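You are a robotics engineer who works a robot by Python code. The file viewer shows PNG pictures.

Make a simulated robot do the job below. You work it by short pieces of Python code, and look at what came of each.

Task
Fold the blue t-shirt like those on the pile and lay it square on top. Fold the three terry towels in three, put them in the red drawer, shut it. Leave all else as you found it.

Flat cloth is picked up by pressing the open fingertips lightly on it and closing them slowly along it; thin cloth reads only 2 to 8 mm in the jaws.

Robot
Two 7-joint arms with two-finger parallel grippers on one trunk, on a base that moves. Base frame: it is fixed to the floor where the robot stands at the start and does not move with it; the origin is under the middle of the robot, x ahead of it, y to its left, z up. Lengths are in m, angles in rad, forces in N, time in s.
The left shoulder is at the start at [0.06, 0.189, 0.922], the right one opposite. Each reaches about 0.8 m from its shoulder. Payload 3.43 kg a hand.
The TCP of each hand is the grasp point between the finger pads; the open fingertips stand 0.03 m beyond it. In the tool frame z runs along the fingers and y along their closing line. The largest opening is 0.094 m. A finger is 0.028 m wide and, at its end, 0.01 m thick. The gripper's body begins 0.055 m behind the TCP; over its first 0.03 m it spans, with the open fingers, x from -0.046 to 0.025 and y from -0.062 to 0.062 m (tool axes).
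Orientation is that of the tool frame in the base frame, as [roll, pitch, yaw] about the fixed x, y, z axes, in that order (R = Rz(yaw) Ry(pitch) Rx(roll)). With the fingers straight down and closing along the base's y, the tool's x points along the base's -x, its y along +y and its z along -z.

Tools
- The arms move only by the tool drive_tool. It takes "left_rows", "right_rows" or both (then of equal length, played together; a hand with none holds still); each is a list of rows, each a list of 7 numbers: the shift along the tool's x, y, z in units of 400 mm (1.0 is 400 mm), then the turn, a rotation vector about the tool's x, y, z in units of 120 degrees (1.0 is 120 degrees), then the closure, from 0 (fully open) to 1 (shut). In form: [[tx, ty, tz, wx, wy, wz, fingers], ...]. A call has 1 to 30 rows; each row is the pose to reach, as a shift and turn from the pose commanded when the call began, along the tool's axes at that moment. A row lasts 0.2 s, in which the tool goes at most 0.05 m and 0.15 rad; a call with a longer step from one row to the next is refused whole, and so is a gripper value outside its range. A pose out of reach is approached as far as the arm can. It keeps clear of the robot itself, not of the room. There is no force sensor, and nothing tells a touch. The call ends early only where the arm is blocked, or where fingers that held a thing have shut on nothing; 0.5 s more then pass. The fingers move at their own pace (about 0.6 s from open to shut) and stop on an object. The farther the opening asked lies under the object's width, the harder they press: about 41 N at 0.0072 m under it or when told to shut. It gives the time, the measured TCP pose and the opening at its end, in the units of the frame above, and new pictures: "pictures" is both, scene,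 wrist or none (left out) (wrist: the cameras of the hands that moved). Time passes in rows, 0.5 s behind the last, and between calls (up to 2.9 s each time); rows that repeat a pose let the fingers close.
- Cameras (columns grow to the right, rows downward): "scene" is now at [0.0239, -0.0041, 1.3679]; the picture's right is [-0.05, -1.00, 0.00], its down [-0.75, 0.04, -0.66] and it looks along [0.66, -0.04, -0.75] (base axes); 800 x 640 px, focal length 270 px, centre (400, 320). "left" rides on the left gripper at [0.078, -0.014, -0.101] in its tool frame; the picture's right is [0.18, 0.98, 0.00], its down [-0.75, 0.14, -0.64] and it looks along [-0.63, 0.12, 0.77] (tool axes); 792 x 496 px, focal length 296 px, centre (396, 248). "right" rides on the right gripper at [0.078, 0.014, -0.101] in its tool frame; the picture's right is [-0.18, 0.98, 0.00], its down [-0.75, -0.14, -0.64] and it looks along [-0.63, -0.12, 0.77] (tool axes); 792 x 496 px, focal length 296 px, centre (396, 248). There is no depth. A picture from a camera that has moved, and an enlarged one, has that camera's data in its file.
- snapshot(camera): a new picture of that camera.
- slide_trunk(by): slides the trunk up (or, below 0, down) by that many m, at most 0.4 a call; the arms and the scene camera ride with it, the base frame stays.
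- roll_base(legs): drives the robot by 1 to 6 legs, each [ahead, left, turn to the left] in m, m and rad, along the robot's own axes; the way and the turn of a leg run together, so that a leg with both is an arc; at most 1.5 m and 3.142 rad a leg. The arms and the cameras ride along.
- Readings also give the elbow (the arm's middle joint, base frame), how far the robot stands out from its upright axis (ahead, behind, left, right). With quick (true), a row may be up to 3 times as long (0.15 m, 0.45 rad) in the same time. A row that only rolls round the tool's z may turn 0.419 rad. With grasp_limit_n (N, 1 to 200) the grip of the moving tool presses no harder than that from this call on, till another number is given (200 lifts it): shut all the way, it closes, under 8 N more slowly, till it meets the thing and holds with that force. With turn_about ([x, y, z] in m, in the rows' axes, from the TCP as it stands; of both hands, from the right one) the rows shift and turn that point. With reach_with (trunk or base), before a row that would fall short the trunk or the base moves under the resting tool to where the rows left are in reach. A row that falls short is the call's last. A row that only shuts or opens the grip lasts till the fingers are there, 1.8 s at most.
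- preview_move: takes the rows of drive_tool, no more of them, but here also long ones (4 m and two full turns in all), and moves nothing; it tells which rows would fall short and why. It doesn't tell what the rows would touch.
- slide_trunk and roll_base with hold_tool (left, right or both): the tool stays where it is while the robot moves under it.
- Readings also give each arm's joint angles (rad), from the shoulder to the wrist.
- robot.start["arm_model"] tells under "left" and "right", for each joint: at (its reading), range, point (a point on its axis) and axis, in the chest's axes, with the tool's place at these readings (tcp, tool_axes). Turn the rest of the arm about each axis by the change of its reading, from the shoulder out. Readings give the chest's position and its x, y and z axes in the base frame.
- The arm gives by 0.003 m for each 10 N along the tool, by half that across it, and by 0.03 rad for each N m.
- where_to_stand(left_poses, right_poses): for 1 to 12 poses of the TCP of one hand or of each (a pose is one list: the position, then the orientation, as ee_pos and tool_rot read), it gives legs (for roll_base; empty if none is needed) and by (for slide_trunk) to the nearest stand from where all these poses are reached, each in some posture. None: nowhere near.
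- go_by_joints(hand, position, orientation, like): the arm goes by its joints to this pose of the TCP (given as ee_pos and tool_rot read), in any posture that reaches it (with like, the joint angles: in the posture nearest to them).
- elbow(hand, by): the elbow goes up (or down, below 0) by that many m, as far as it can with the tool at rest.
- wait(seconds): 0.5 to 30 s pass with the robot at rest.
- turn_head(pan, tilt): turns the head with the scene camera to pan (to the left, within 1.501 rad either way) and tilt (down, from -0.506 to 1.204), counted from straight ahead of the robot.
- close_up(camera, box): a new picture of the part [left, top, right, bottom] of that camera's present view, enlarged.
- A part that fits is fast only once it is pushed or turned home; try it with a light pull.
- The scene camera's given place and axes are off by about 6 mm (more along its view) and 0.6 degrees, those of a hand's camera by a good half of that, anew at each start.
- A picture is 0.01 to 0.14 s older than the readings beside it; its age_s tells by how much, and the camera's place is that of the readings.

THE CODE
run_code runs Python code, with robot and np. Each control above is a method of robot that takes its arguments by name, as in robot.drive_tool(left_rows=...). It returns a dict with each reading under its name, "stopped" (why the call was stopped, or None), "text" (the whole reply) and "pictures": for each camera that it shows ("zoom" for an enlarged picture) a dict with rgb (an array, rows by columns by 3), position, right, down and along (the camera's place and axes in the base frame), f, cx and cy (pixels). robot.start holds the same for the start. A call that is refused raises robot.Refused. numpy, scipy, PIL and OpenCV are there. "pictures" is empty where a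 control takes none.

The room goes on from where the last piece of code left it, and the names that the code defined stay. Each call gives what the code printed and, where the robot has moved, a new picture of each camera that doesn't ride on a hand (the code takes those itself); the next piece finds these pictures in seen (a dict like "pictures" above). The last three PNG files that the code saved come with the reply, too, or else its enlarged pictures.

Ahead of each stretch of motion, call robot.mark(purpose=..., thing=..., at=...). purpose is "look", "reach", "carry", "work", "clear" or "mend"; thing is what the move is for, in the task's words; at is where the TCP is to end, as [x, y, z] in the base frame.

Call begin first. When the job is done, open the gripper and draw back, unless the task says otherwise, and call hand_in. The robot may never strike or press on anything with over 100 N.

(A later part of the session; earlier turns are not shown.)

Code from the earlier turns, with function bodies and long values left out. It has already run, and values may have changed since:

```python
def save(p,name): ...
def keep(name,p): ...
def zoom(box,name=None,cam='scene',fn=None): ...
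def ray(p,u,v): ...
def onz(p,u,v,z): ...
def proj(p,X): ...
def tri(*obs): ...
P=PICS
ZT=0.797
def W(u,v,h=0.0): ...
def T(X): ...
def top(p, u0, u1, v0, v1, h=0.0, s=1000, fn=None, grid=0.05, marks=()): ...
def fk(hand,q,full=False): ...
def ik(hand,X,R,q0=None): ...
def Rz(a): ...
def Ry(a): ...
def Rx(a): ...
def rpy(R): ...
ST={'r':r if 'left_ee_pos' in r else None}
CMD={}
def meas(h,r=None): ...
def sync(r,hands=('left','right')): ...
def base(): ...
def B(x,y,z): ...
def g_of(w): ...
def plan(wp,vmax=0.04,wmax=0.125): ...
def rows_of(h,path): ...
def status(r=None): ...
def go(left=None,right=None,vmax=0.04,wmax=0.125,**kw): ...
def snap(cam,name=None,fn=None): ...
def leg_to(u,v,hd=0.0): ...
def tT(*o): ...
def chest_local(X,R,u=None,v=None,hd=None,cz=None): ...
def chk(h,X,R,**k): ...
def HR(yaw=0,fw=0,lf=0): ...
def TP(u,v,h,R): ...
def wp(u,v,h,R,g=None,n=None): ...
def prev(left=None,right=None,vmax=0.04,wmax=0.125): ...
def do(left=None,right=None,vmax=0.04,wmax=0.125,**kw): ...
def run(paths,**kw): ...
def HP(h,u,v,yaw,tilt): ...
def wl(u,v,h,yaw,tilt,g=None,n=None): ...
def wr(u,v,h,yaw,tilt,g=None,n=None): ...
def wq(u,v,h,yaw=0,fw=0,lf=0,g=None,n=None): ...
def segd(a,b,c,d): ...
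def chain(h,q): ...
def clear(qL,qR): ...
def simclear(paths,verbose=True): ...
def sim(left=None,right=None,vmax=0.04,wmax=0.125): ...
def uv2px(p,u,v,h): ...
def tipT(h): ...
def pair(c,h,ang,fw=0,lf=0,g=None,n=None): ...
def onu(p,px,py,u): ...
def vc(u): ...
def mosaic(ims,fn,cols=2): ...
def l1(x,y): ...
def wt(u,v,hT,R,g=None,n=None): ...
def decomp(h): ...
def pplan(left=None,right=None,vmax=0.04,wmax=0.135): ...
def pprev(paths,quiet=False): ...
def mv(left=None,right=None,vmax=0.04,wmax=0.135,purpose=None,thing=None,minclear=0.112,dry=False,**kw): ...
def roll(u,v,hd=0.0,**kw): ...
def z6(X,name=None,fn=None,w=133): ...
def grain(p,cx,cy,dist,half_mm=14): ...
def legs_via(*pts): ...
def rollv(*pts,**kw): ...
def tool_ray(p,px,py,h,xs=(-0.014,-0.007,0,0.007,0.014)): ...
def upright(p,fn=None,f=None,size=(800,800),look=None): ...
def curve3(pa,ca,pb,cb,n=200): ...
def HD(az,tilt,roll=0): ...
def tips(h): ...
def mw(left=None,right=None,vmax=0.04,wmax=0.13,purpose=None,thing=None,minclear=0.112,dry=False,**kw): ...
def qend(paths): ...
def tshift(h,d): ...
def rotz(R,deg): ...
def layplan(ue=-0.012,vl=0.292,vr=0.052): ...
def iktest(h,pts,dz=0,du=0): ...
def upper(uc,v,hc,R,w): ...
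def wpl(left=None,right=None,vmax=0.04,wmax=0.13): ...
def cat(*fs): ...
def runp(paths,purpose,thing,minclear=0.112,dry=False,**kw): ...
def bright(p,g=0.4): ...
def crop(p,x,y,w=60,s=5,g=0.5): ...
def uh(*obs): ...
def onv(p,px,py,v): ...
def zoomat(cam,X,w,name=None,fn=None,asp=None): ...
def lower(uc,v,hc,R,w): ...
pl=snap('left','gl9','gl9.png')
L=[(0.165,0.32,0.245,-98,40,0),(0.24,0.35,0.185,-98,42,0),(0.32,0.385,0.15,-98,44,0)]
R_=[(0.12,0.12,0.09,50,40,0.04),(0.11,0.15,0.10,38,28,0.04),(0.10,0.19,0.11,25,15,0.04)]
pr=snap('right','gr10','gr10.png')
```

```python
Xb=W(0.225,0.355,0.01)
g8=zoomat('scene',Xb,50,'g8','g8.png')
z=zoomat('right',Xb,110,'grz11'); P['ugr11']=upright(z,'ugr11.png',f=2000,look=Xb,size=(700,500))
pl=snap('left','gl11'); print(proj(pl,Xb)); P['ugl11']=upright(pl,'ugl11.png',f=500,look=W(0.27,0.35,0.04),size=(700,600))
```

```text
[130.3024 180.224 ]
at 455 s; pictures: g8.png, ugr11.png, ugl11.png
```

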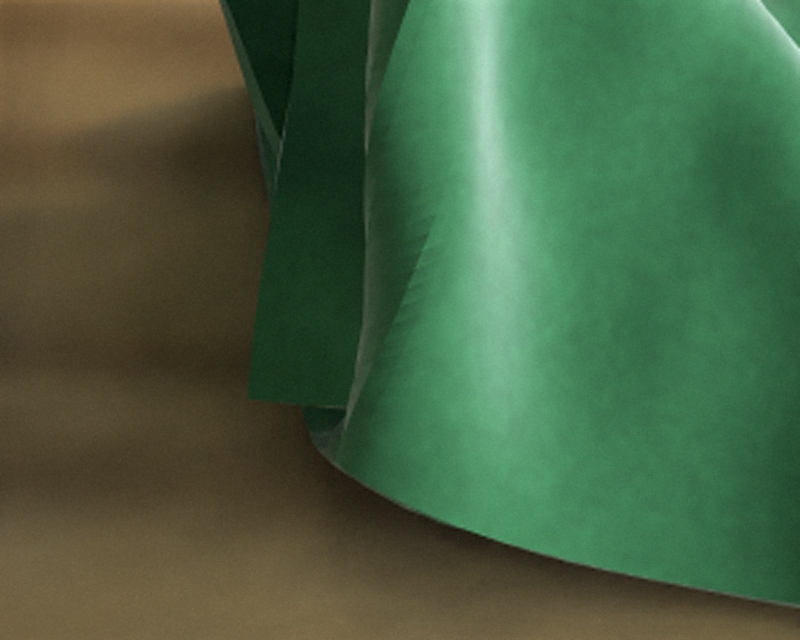

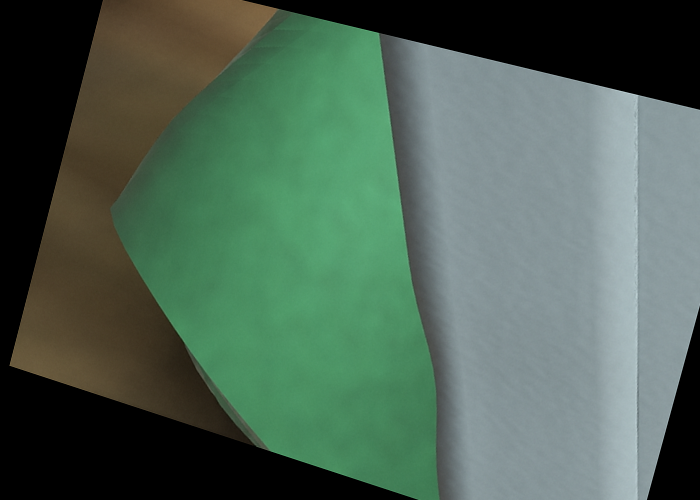

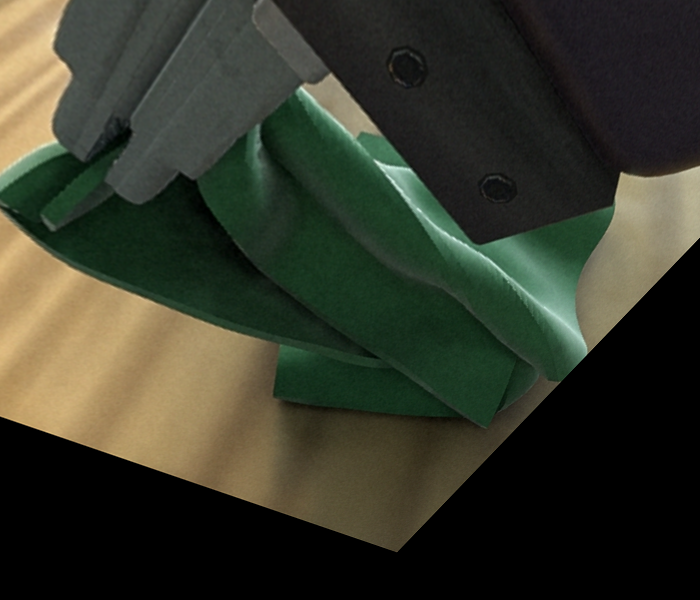

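```python
print('B',tT((P['g8'],248,400),(P['ugl11'],490,428)))
print('long edge',tT((P['g8'],345,408),(P['ugl11'],512,370)))
print('pleat tip',tT((P['g8'],343,468),(P['ugr11'],111,210)))
print('short edge'); e=curve3(P['ugl11'],[(440,400),(385,362),(300,302),(240,255)],P['g8'],[(248,400),(262,280),(280,160),(297,40),(300,0)])
print('G',T(onz(P['ugl11'],275,398,ZT+0.004)),T(onz(P['ugl11'],450,418,ZT+0.004)),T(onz(P['ugl11'],530,390,ZT+0.004)))
print('ridge'); e=curve3(P['g8'],[(355,380),(365,280),(367,150)],P['ugl11'],[(545,378),(500,335),(455,295),(400,268),(330,215),(270,160)])
```

```text
B (array([0.1959, 0.3884, 0.0296]), [0.0013, 0.0013])
long edge (array([0.1907, 0.3647, 0.0385]), [0.0007, 0.0007])
pleat tip (array([0.1755, 0.3645, 0.0395]), [0.0005, 0.0005])
short edge
(440, 400) [260. 301.] [0.219 0.386 0.035] 0.0001
(385, 362) [279. 167.] [0.245 0.382 0.049] 0.0
(300, 302) [300.   0.] [0.281 0.377 0.067] 0.0065
(240, 255) [300.   0.] [0.293 0.375 0.076] 0.0368
G [0.2958 0.3942 0.004 ] [0.2102 0.3792 0.004 ] [0.1742 0.3529 0.004 ]
ridge
(355, 380) [521. 355.] [0.191 0.362 0.05 ] 0.0002
(365, 280) [488. 325.] [0.208 0.36  0.063] 0.0003
(367, 150) [439. 287.] [0.231 0.36  0.079] 0.0001
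at 455 s; pictures: none, as the robot has not moved
```

```python
RRg=HD(9,70,90)
pa=cat(lambda:pplan(None,[(0.12,0.28,0.085,75,45,0.046)]),lambda:wpl(None,[(lower(0.162,0.374,0.019,RRg,0.046),RRg,0.046)]))
ok=runp(cat(lambda:pa,lambda:wpl(None,[(lower(0.218,0.383,0.017,RRg,0.046),RRg,0.046)])),'reach','green terry towel',dry=True)
if ok:
    r=runp(pa,'reach','green terry towel')
    z=zoom([270,60,530,223],'grz12',cam='right',fn='grz12.png')
    pl=snap('left','gl12'); P['ugl12']=upright(pl,'ugl12.png',f=700,look=W(0.21,0.38,0.03),size=(700,600))
```

```text
rows 16 clearance 0.165
right [-0.86  1.15  0.98  0.88  0.75 -1.12 -1.67]
rows 14 clearance 0.204
left T [0.2996 0.3902 0.1762] err [0.6 1.7 0.1] rot err 0.005 w 0.0042 q [-0.166, 0.595, 0.728, 1.478, -0.019, -0.431, -1.536]
right T [0.1382 0.3695 0.0525] err [ 0.3 -0.7  0.1] rot err 0.004 w 0.046 q [-0.995, 1.058, 1.094, 0.977, 0.846, -1.22, -1.58]
t 458.7 base T [-0.2715  0.2844] hd 0.003 chest z 1.2277 stop None
at 459 s; pictures: scene, grz12.png, ugl12.png
```

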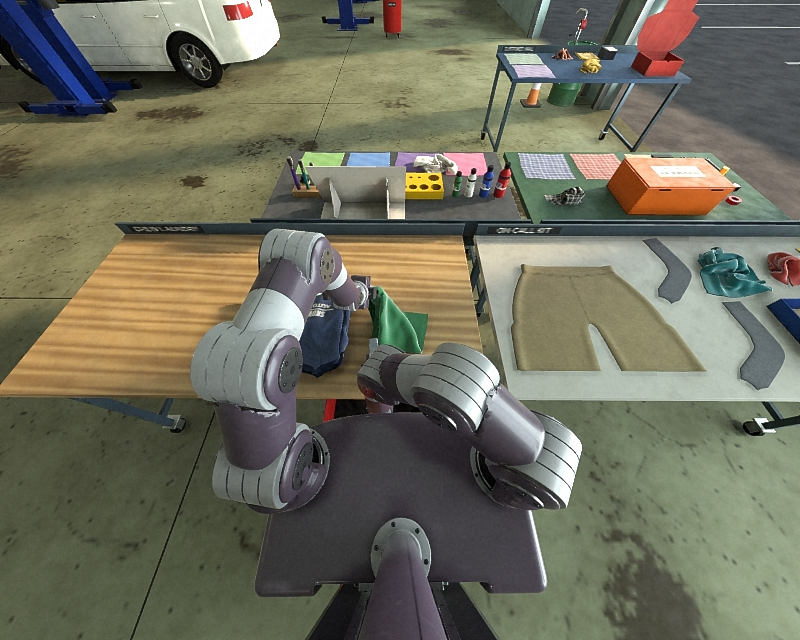

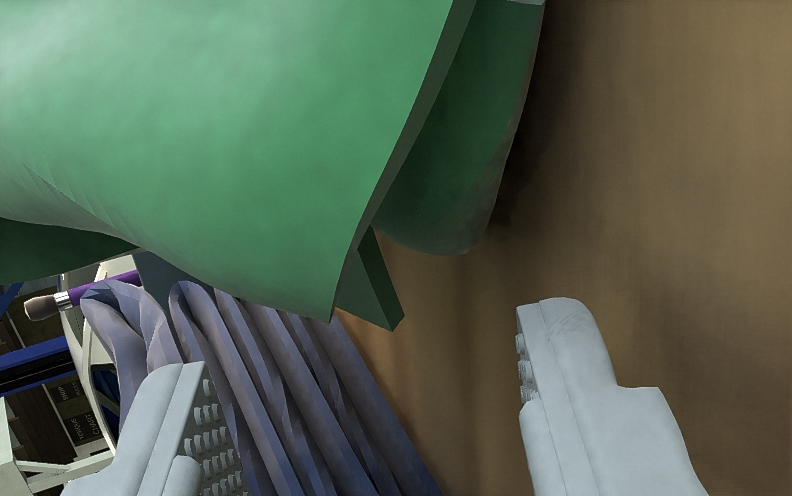

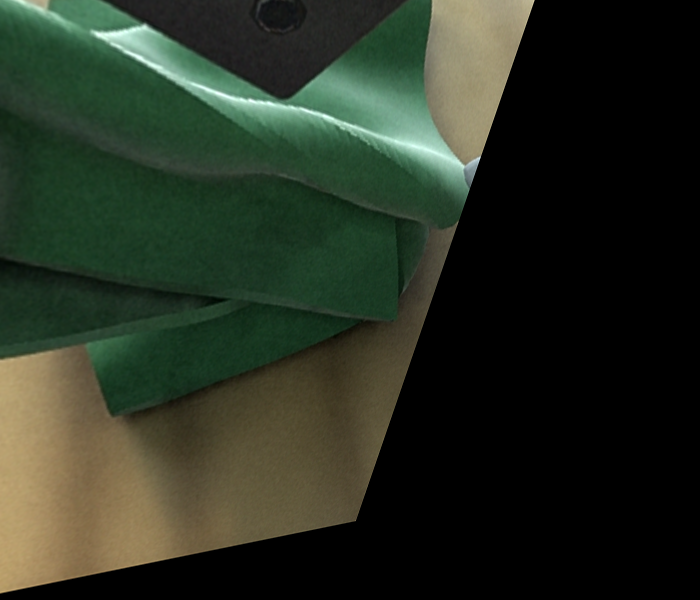

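```python
Xt,Rt=meas('right',ST['r'])
for n,o in [('B',[(P['grz12'],396,324),(P['ugl12'],397,320),(P['g8'],248,400)]),('B2',[(P['grz12'],396,324),(P['g8'],248,400)]),('pleat',[(P['grz12'],332,320),(P['g8'],343,468)]),('loop',[(P['grz12'],462,252),(P['g8'],308,430)])]:
    X,e=tri(*o); print(n,np.round(T(X),4),e,np.round(Rt.T@(X-Xt),4))
tool_ray(P['grz12'],517,306,'right',(0.014,)); tool_ray(P['grz12'],204,362,'right',(0.014,))
for q in [(0.014,0.023,0.0345)]: print(T(Xt+Rt@np.array(q)))
```

```text
B [0.1994 0.385  0.0254] [0.0074, 0.0049, 0.003] [-0.0057  0.0042  0.0684]
B2 [0.2032 0.3844 0.0241] [0.0049, 0.0049] [-0.0046  0.0042  0.0722]
pleat [0.1758 0.3609 0.0435] [0.0044, 0.0044] [ 0.0145 -0.0036  0.0368]
loop [0.2034 0.3728 0.0088] [0.0042, 0.0042] [0.0069 0.0192 0.0758]
[0.014  0.0248 0.0409]
[ 0.014  -0.0286  0.0404]
[0.1648 0.3595 0.0192]
at 459 s; pictures: none, as the robot has not moved
```

```python
RRh=HD(4,72,90)
r=mw(right=[(lower(0.19,0.386,0.017,RRh,0.05),RRh,0.05,2),(lower(0.224,0.386,0.0155,RRh,0.05),RRh,0.05,3)],purpose='reach',thing='green terry towel')
z=zoom([270,60,530,223],'grz13',cam='right',fn='grz13.png')
pl=snap('left','gl13'); P['ugl13']=upright(pl,'ugl13.png',f=700,look=W(0.22,0.38,0.03),size=(700,600))
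```

```text
rows 5 clearance 0.162
left T [0.2997 0.3901 0.1763] err [0.6 1.6 0.2] rot err 0.005 w 0.0042 q [-0.166, 0.593, 0.728, 1.478, -0.017, -0.431, -1.536]
right T [0.1999 0.3838 0.0505] err [ 0.8 -0.6  0.6] rot err 0.005 w 0.0502 q [-0.904, 1.206, 0.918, 0.834, 0.901, -1.141, -1.724]
t 460.3 base T [-0.2715  0.2844] hd 0.003 chest z 1.2277 stop None
at 460 s; pictures: scene, grz13.png, ugl13.png
```

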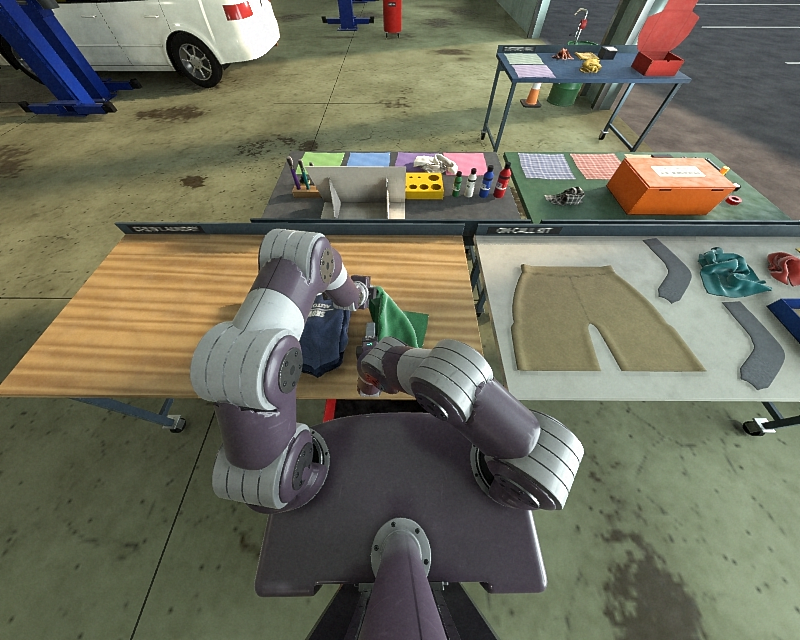

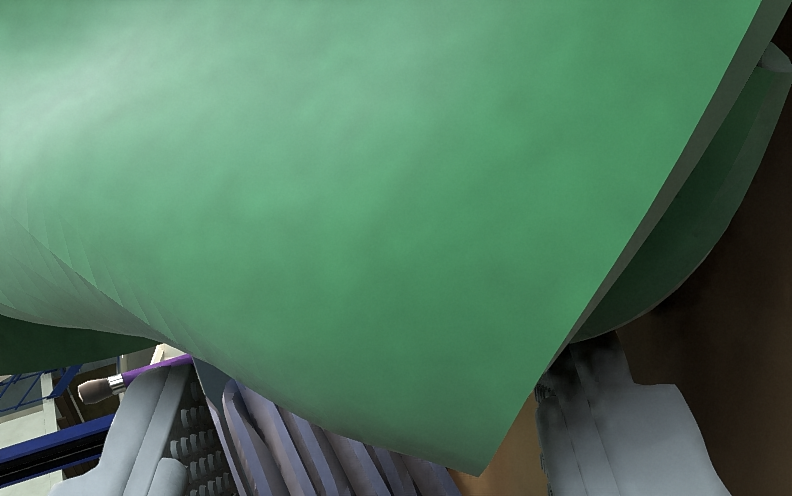

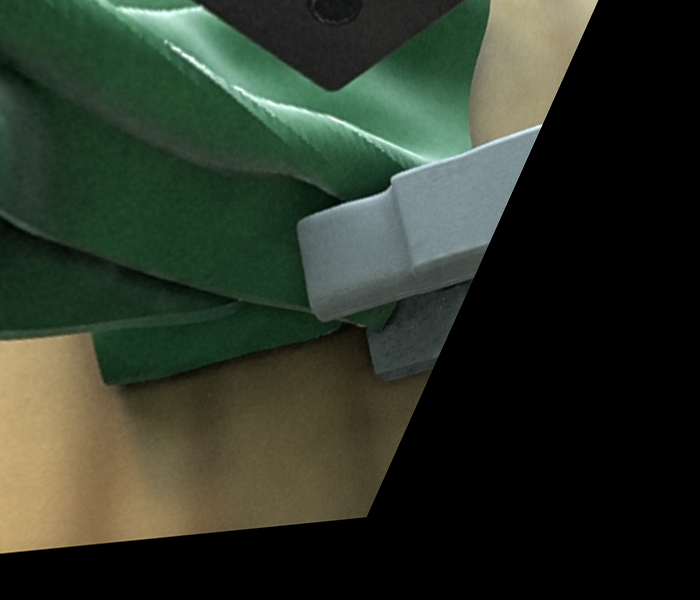

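```python
RRi=HD(6,47,88)
r=mw(right=[(lower(0.226,0.385,0.017,RRi,0.044),RRi,0.044),(lower(0.230,0.385,0.019,RRi,0.005),RRi,0.004,5),(None,None,0,1)],purpose='reach',thing='green terry towel')
z=zoom([270,60,530,223],'grz14',cam='right',fn='grz14.png')
pl=snap('left','gl14'); P['ugl14']=upright(pl,'ugl14.png',f=700,look=W(0.23,0.38,0.03),size=(700,600))
print(tips('left'),tips('right'))
```

```text
rows 10 clearance 0.133
left T [0.2997 0.3901 0.1762] err [0.6 1.6 0.1] rot err 0.005 w 0.0042 q [-0.166, 0.593, 0.728, 1.48, -0.017, -0.431, -1.536]
right T [0.2071 0.3826 0.0446] err [0.6 0.  0.2] rot err 0.003 w 0.0042 q [-0.787, 1.004, 0.857, 1.019, 0.902, -0.634, -1.82]
t 467.4 base T [-0.2715  0.2844] hd 0.003 chest z 1.2277 stop None
[0.32   0.385  0.1545] [0.2284 0.3847 0.0239]
at 467 s; pictures: scene, grz14.png, ugl14.png
```

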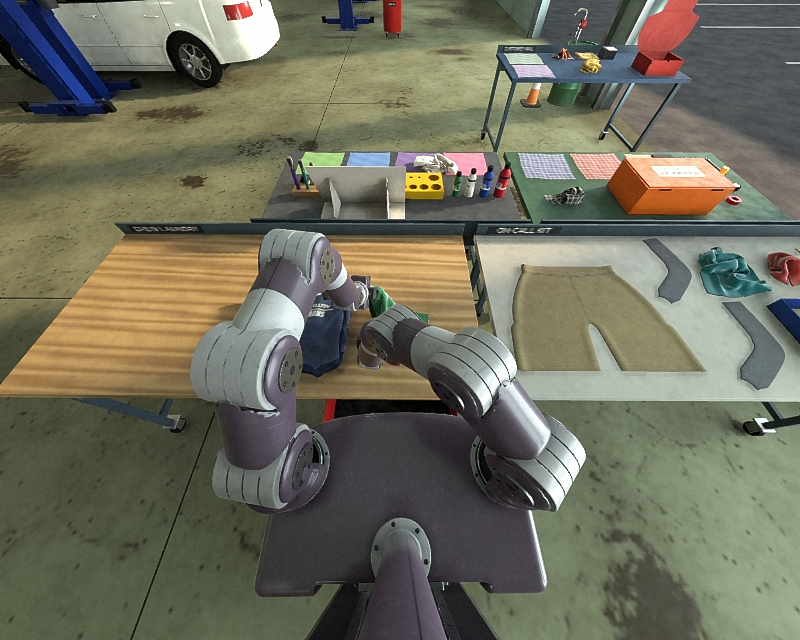

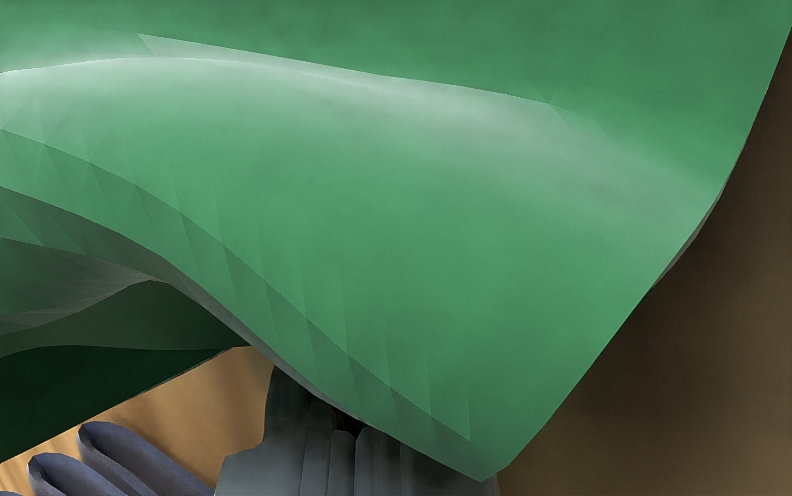

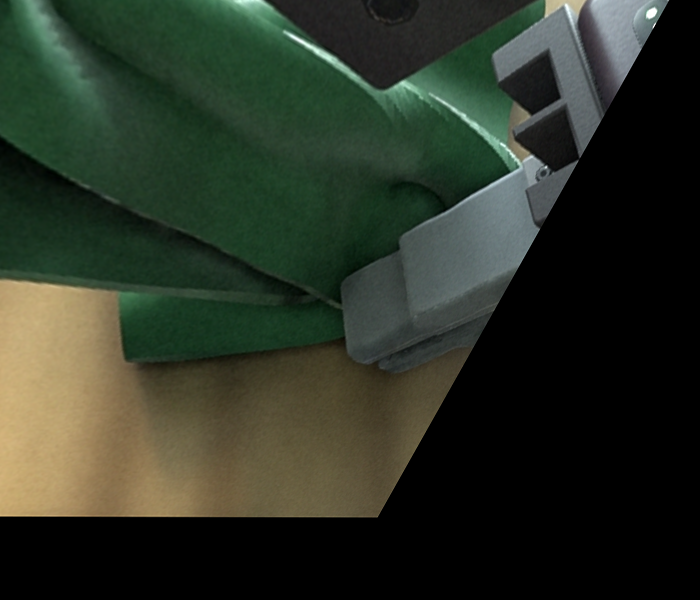

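```python
L=[((0.315,0.39,0.245),HP('left',0.315,0.39,-96,44),0),((0.295,0.375,0.325),HP('left',0.295,0.375,-93,47),0),((0.275,0.345,0.365),HP('left',0.275,0.345,-90,52),0)]
R_=[((0.215,0.325,0.115),HD(25,54,65),0),((0.235,0.215,0.245),HD(50,62,30),0),((0.27,0.118,0.36),HD(68,68,0),0)]
pa=wpl(L,R_); print(np.round([np.linalg.norm((a[0]+0.03*a[1][:,2])-(b[0]+0.03*b[1][:,2])) for a,b in zip(pa['left'],pa['right'])],3)); simclear(pa)
if runp(pa,'work','green terry towel',dry=True):
    r=runp(pa,'work','green terry towel')
    robot.mark(purpose='work',thing='green terry towel',at=[float(x) for x in CMD['left'][0]+[0,0,0.15]])
    r=robot.slide_trunk(by=0.15); sync(r); status()
    g9=zoomat('scene',W(0.27,0.23,0.3),200,'g9','g9.png'); pl=snap('left','gl15','gl15.png'); pr=snap('right','gr15','gr15.png')
```

```text
[0.168 0.174 0.176 0.177 0.178 0.18  0.183 0.189 0.196 0.204 0.214 0.227]
arm clearance [0.164, 0.18, 0.185, 0.188, 0.191, 0.196, 0.203, 0.211, 0.221, 0.231, 0.244, 0.259] ('fore', 'el')
rows 12 clearance 0.164
left [-0.26  0.05  0.55  1.88 -0.01 -0.24 -1.31]
right [ 0.43  0.53  0.47  1.41 -1.86 -1.31  0.76]
rows 12 clearance 0.164
left T [0.2522 0.3488 0.3841] err [-0.5 -2.2  0.6] rot err 0.006 w 0.003 q [-0.265, -0.003, 0.618, 1.847, -0.012, -0.234, -1.304]
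right T [0.2591 0.0927 0.3714] err [-0.3  0.6  0.2] rot err 0.006 w 0.0042 q [0.428, 0.483, 0.524, 1.396, -1.866, -1.314, 0.763]
t 470.3 base T [-0.2715  0.2844] hd 0.003 chest z 1.2279 stop None
left T [0.2524 0.3492 0.5337] err [0. 0. 0.] rot err 0.000 w 0.003 q [-0.265, -0.002, 0.613, 1.852, -0.012, -0.236, -1.304]
right T [0.2593 0.0931 0.5207] err [0. 0. 0.] rot err 0.000 w 0.0042 q [0.429, 0.485, 0.525, 1.4, -1.859, -1.314, 0.763]
t 472.8 base T [-0.2715  0.2844] hd 0.003 chest z 1.3773 stop None
at 475 s; pictures: scene, g9.png, gl15.png, gr15.png
```

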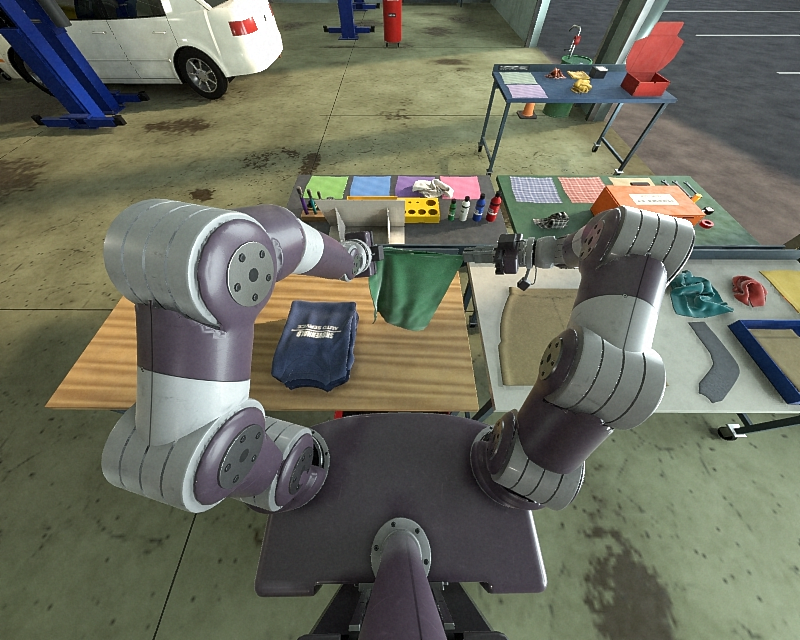

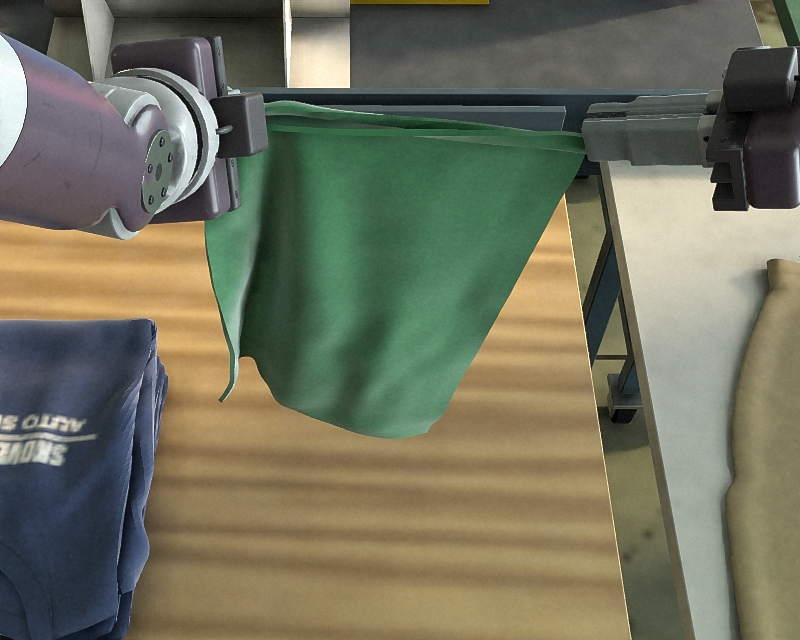

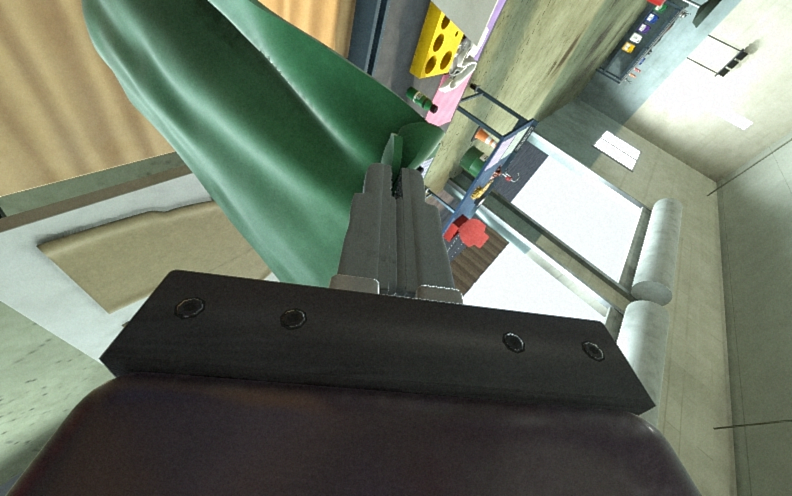

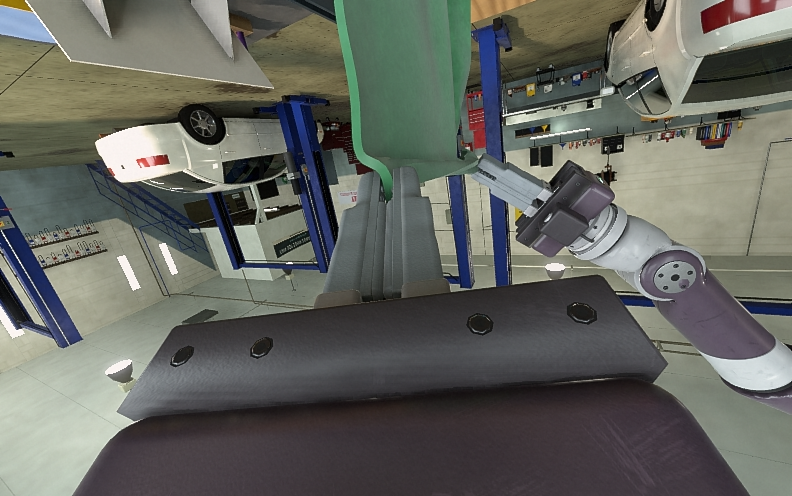

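```python
z=zoom([330,90,490,190],'glz16',cam='left',fn='glz16.png')
z=zoom([390,110,550,210],'grz16',cam='right'); P['ugr16']=upright(z,'ugr16.png',f=1500,look=W(0.275,0.33,0.5),size=(800,500))
g10=zoomat('scene',W(0.275,0.27,0.47),100,'g10','g10.png')
print(tips('left'),tips('right'))
```

```text
[0.2753 0.3431 0.5153] [0.2698 0.1189 0.5095]
at 476 s; pictures: glz16.png, ugr16.png, g10.png
```

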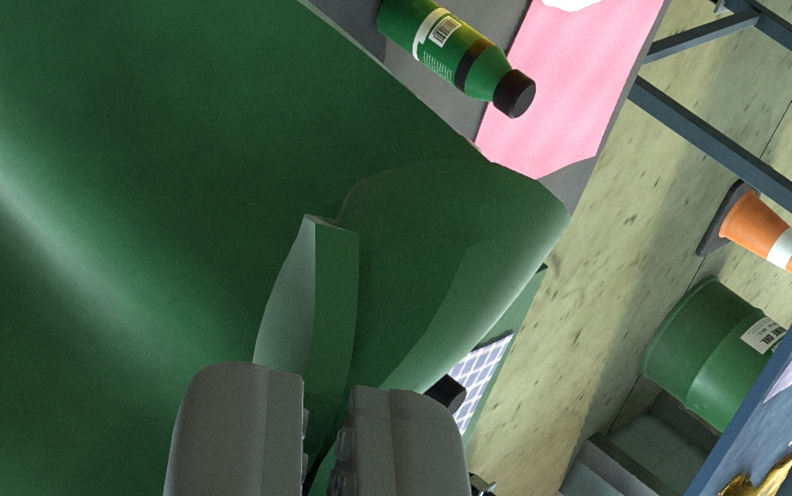

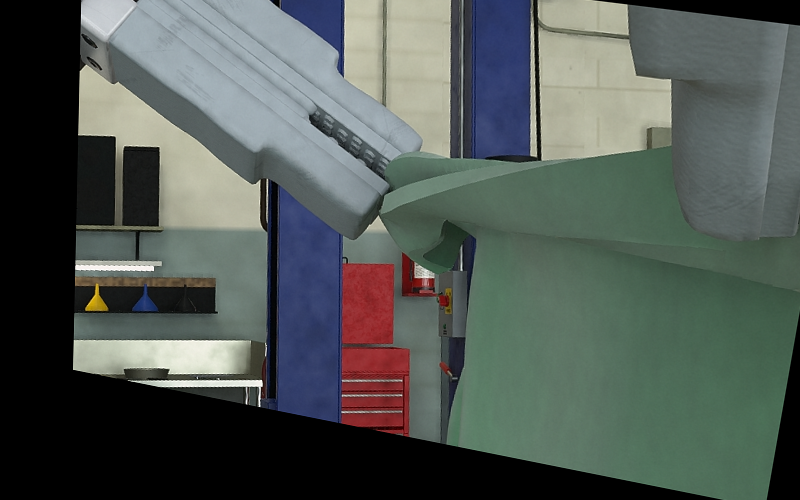

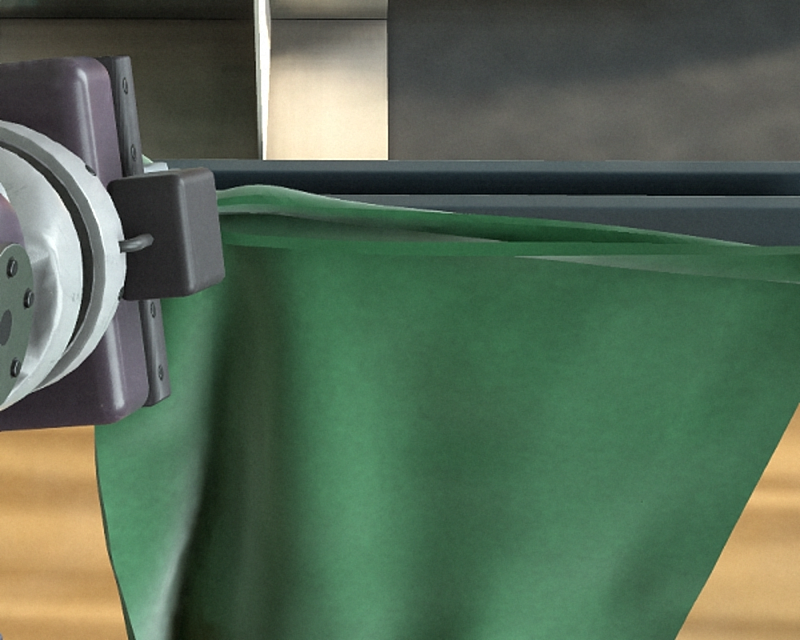

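```python
robot.mark(purpose='carry',thing='green terry towel',at=[float(x) for x in W(0.14,0.35,0.53)])
r=roll(-0.385,0.28,0.0)
print(tips('left'),tips('right'))
L=[((0.125,0.338,0.51),HP('left',0.125,0.338,-97,46),0,3),((0.04,0.332,0.495),HP('left',0.04,0.332,-108,32),0,5),((0.012,0.33,0.488),HP('left',0.012,0.33,-112,28),0,3)]
R_=[((0.125,0.115,0.507),HD(71,68,0),0,3),((0.04,0.112,0.497),HD(76,70,0),0,5),((0.012,0.111,0.492),HD(78,70,0),0,3)]
pa=wpl(L,R_)
if runp(pa,'carry','green terry towel',dry=True):
    r=runp(pa,'carry','green terry towel')
    g11=zoomat('scene',W(0.02,0.22,0.25),200,'g11','g11.png'); pl=snap('left','gl17','gl17.png')
```

```text
left T [0.1379 0.341  0.5353] err [0. 0. 0.] rot err 0.000 w 0.003 q [-0.265, 0.002, 0.613, 1.848, -0.01, -0.232, -1.304]
right T [0.1435 0.0854 0.5221] err [0. 0. 0.] rot err 0.000 w 0.0042 q [0.429, 0.485, 0.524, 1.398, -1.861, -1.314, 0.764]
t 477.3 base T [-0.3854  0.2784] hd -0.002 chest z 1.3772 stop None
[0.1609 0.3348 0.517 ] [0.1541 0.1112 0.5109]
rows 11 clearance 0.252
left [-0.38 -0.22  0.55  2.09  0.01  0.24 -1.58]
right [ 0.58  0.28  0.68  1.69 -2.06 -1.43  0.46]
rows 11 clearance 0.252
left T [0.0013 0.3356 0.5139] err [ 2.4 -0.3 -0.6] rot err 0.004 w 0.003 q [-0.386, -0.108, 0.375, 2.208, 0.005, 0.176, -1.573]
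right T [0.0073 0.085  0.5014] err [ 1.5  1.3 -0.9] rot err 0.004 w 0.0027 q [0.59, 0.25, 0.737, 1.676, -2.059, -1.422, 0.447]
t 481.8 base T [-0.3851  0.2783] hd -0.002 chest z 1.3812 stop None
at 483 s; pictures: scene, g11.png, gl17.png
```

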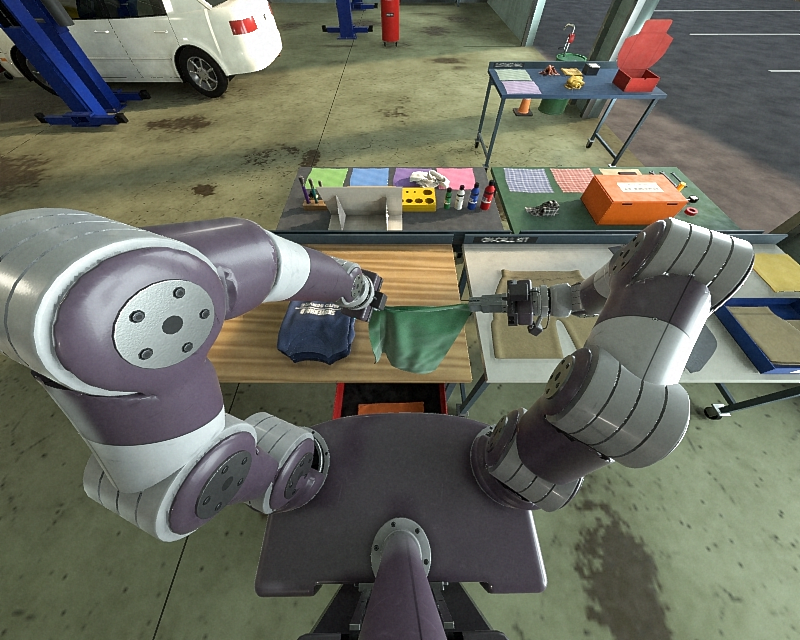

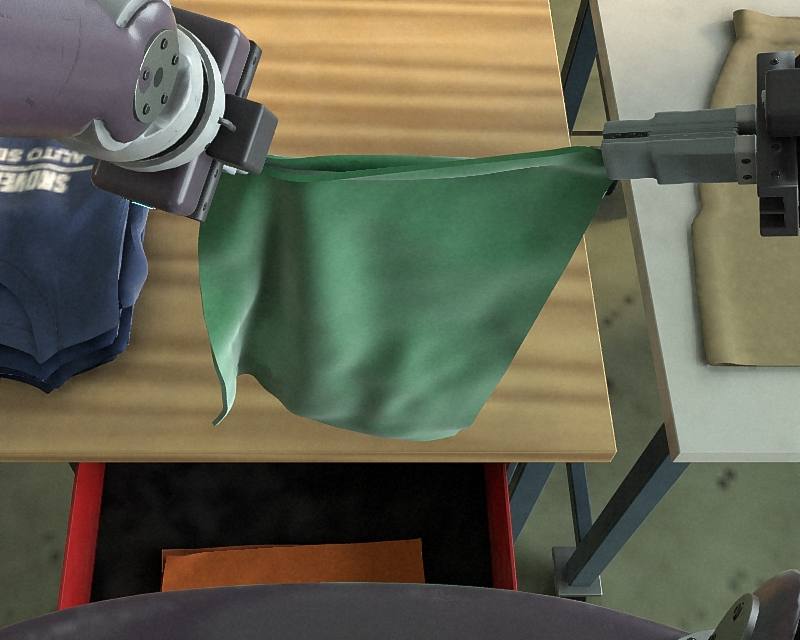

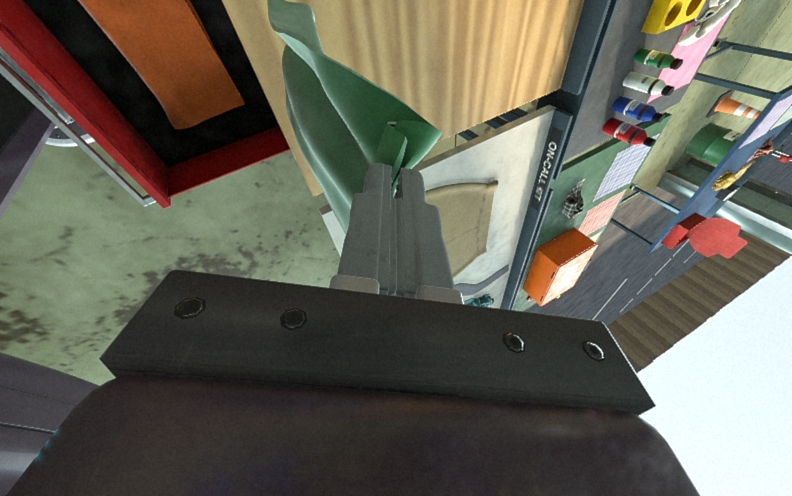

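```python
for px in [(214,425),(243,375),(300,420),(420,440),(468,428)]: print(px,np.round(T(onz(P['g11'],*px,ZT+0.045)),3))
def lp(u,v,h,yaw,tilt): return ((u,v,h),HP('left',u,v,yaw,tilt),0)
L=[lp(-0.03,0.324,0.47,-105,20)+(3,),lp(-0.032,0.324,0.415,-102,18)+(3,),lp(0.045,0.326,0.405,-97,26)+(3,),lp(0.13,0.329,0.355,-92,34),lp(0.20,0.331,0.31,-90,40),lp(0.262,0.332,0.272,-90,44)]
R_=[((-0.03,0.106,0.472),HD(80,70,0),0,3),((-0.032,0.106,0.417),HD(80,70,0),0,3),((0.045,0.107,0.407),HD(76,68,0),0,3),((0.13,0.109,0.357),HD(70,66,0),0),((0.20,0.110,0.312),HD(64,65,2),0),((0.262,0.111,0.274),HD(58,64,5),0)]
pa=wpl(L,R_)
if runp(pa,'work','green terry towel',dry=True):
    r=runp(pa,'work','green terry towel')
    g12=zoomat('scene',W(0.15,0.22,0.1),170,'g12','g12.png'); pl=snap('left','gl18','gl18.png')
```

```text
(214, 425) [0.012 0.388 0.045]
(243, 375) [0.064 0.362 0.045]
(300, 420) [0.017 0.306 0.045]
(420, 440) [-0.002  0.192  0.045]
(468, 428) [0.01  0.146 0.045]
rows 17 clearance 0.249
left [-0.22  0.96  0.44  1.3  -0.   -0.32 -1.34]
right [ 0.32  1.32  0.41  0.74 -1.7  -1.08  0.68]
rows 17 clearance 0.249
left T [0.2439 0.3364 0.2912] err [ 2.1 -0.8 -2.4] rot err 0.006 w 0.003 q [-0.229, 0.99, 0.346, 1.393, -0.009, -0.353, -1.339]
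right T [0.2497 0.0904 0.2852] err [ 2.5  1.7 -2. ] rot err 0.009 w 0.0027 q [0.321, 1.279, 0.464, 0.735, -1.689, -1.08, 0.663]
t 491.1 base T [-0.3851  0.2783] hd -0.002 chest z 1.3813 stop None
at 492 s; pictures: scene, g12.png, gl18.png
```

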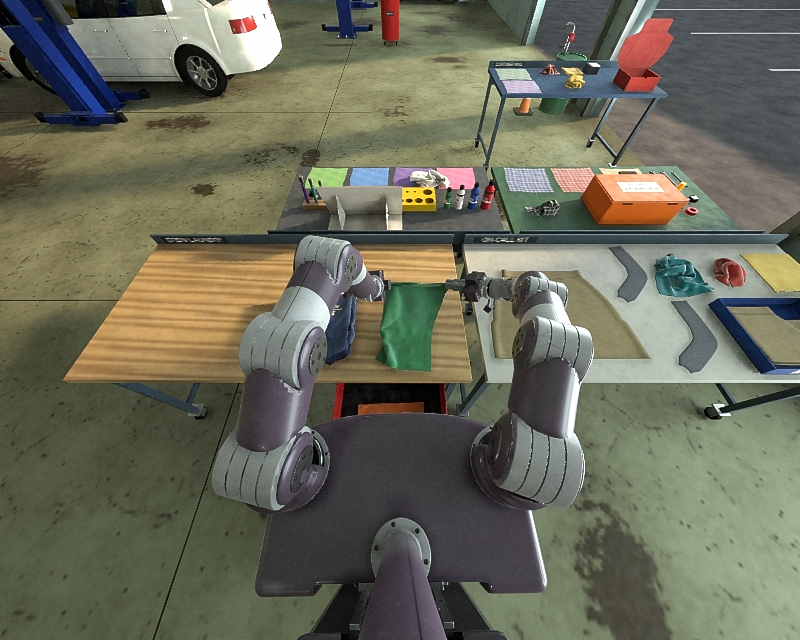

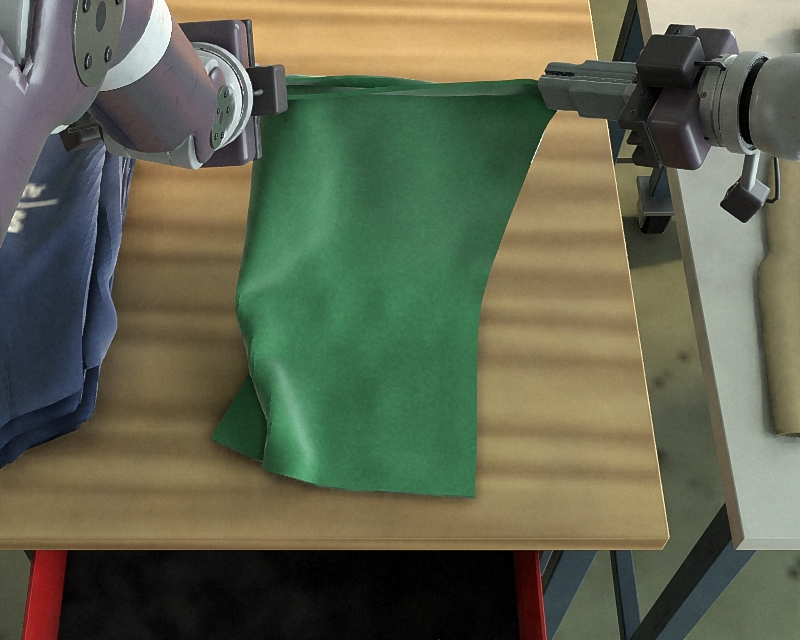

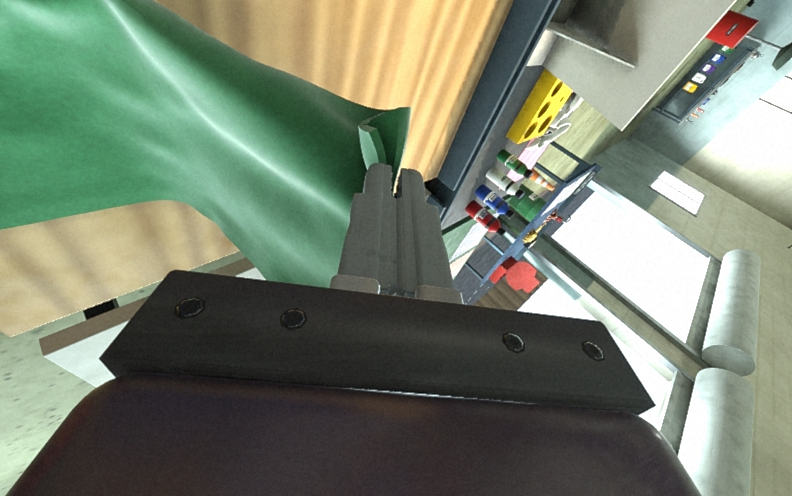

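```python
g13=zoomat('scene',W(0.10,0.26,0.0),110,'g13','g13.png'); top(g13,0.0,0.25,0.10,0.45,h=0.004,s=2200,fn='t.png')
for px in [(212,438),(250,375),(263,462),(475,496),(320,486),(478,380)]: print(px,np.round(T(onz(P['g12'],*px,ZT+0.004)),3))
print(decomp('left')[0],decomp('right'))
L=[(0.31,0.335,0.17,-90,44,0),(0.31,0.335,0.17,-90,44,0.03,2),(0.2,0.36,0.16,-100,25,0.04),(0.095,0.368,0.05,-118,4,0.04),(0.095,0.368,0.0,-118,4,0.04)]
R_=[(0.31,0.115,0.17,75,50,0),(0.31,0.115,0.17,75,50,0.03,2),(0.2,0.12,0.16,85,25,0.04),(0.055,0.15,0.05,90,4,0.04),(0.055,0.15,0.0,90,4,0.04)]
print(mv(left=L,right=R_,dry=True)); qend(pplan(L,R_))
```

```text
(212, 438) [0.09  0.381 0.004]
(250, 375) [0.152 0.35  0.004]
(263, 462) [0.068 0.336 0.004]
(475, 496) [0.038 0.156 0.004]
(320, 486) [0.047 0.287 0.004]
(478, 380) [0.147 0.147 0.004]
[  0.262    0.332    0.2675 -90.      44.       1.    ] (array([ 0.262 ,  0.111 ,  0.2695, 29.6013, 48.9936,  1.    ]), array([ 0.3967, -0.1576,  0.7437]))
rows 21 clearance 0.222
True
left [-0.23  1.67  0.23  0.91  0.    0.26 -1.83]
right [-0.16  1.37  1.09  0.28  0.    0.34 -1.41]
at 493 s; pictures: scene, g13.png, t.png
```

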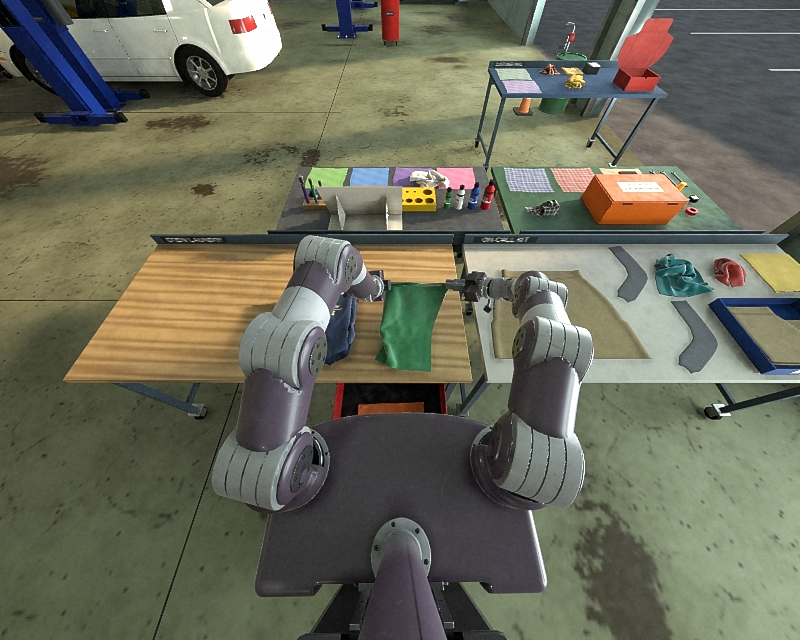

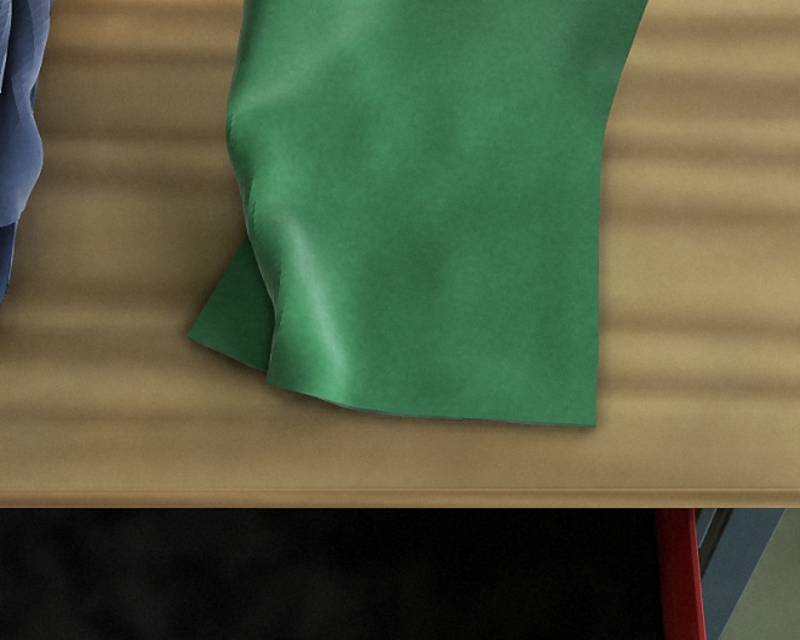

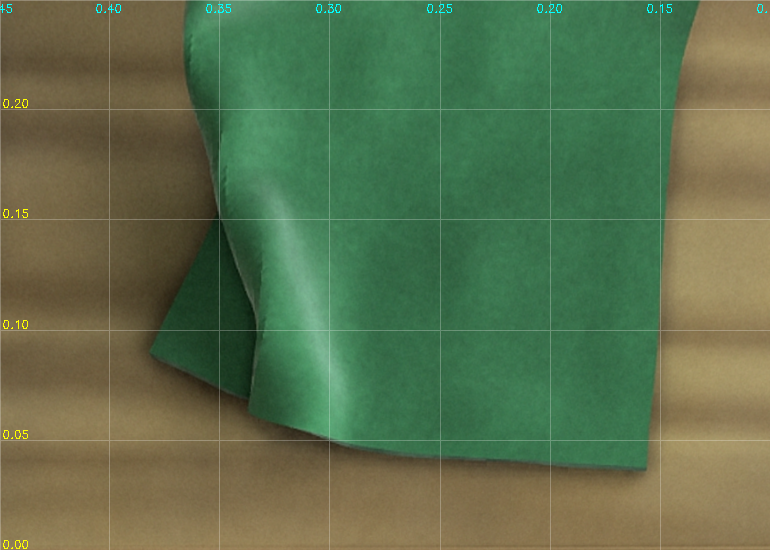

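```python
L=[(0.285,0.333,0.19,-90,44,0),(0.25,0.335,0.085,-90,40,0),(0.235,0.338,0.085,-92,36,0.036,2),(0.16,0.355,0.10,-104,20,0.04),(0.094,0.368,0.04,-117,4,0.04)]
R_=[(0.285,0.113,0.19,55,49,0),(0.25,0.115,0.085,70,44,0),(0.235,0.112,0.085,75,40,0.036,2),(0.14,0.135,0.10,85,22,0.04),(0.048,0.164,0.04,88,4,0.04)]
r=mv(left=L,right=R_,purpose='mend',thing='green terry towel')
pl=snap('left','gl19'); pr=snap('right','gr19'); mosaic([pl,pr],'m.png')
g14=zoomat('scene',W(0.15,0.26,0.0),150,'g14','g14.png')
```

```text
rows 17 clearance 0.21
left T [0.0932 0.3689 0.0733] err [ 1.3  0.1 -1.1] rot err 0.004 w 0.0384 q [-0.236, 1.492, 0.276, 1.105, 0.0, 0.199, -1.812]
right T [0.0485 0.1651 0.0738] err [ 2.9  0.8 -0.6] rot err 0.003 w 0.0403 q [-0.199, 1.265, 0.675, 1.049, 0.014, 0.08, -1.353]
t 497.3 base T [-0.3852  0.2783] hd -0.002 chest z 1.3803 stop None
at 497 s; pictures: scene, m.png, g14.png
```

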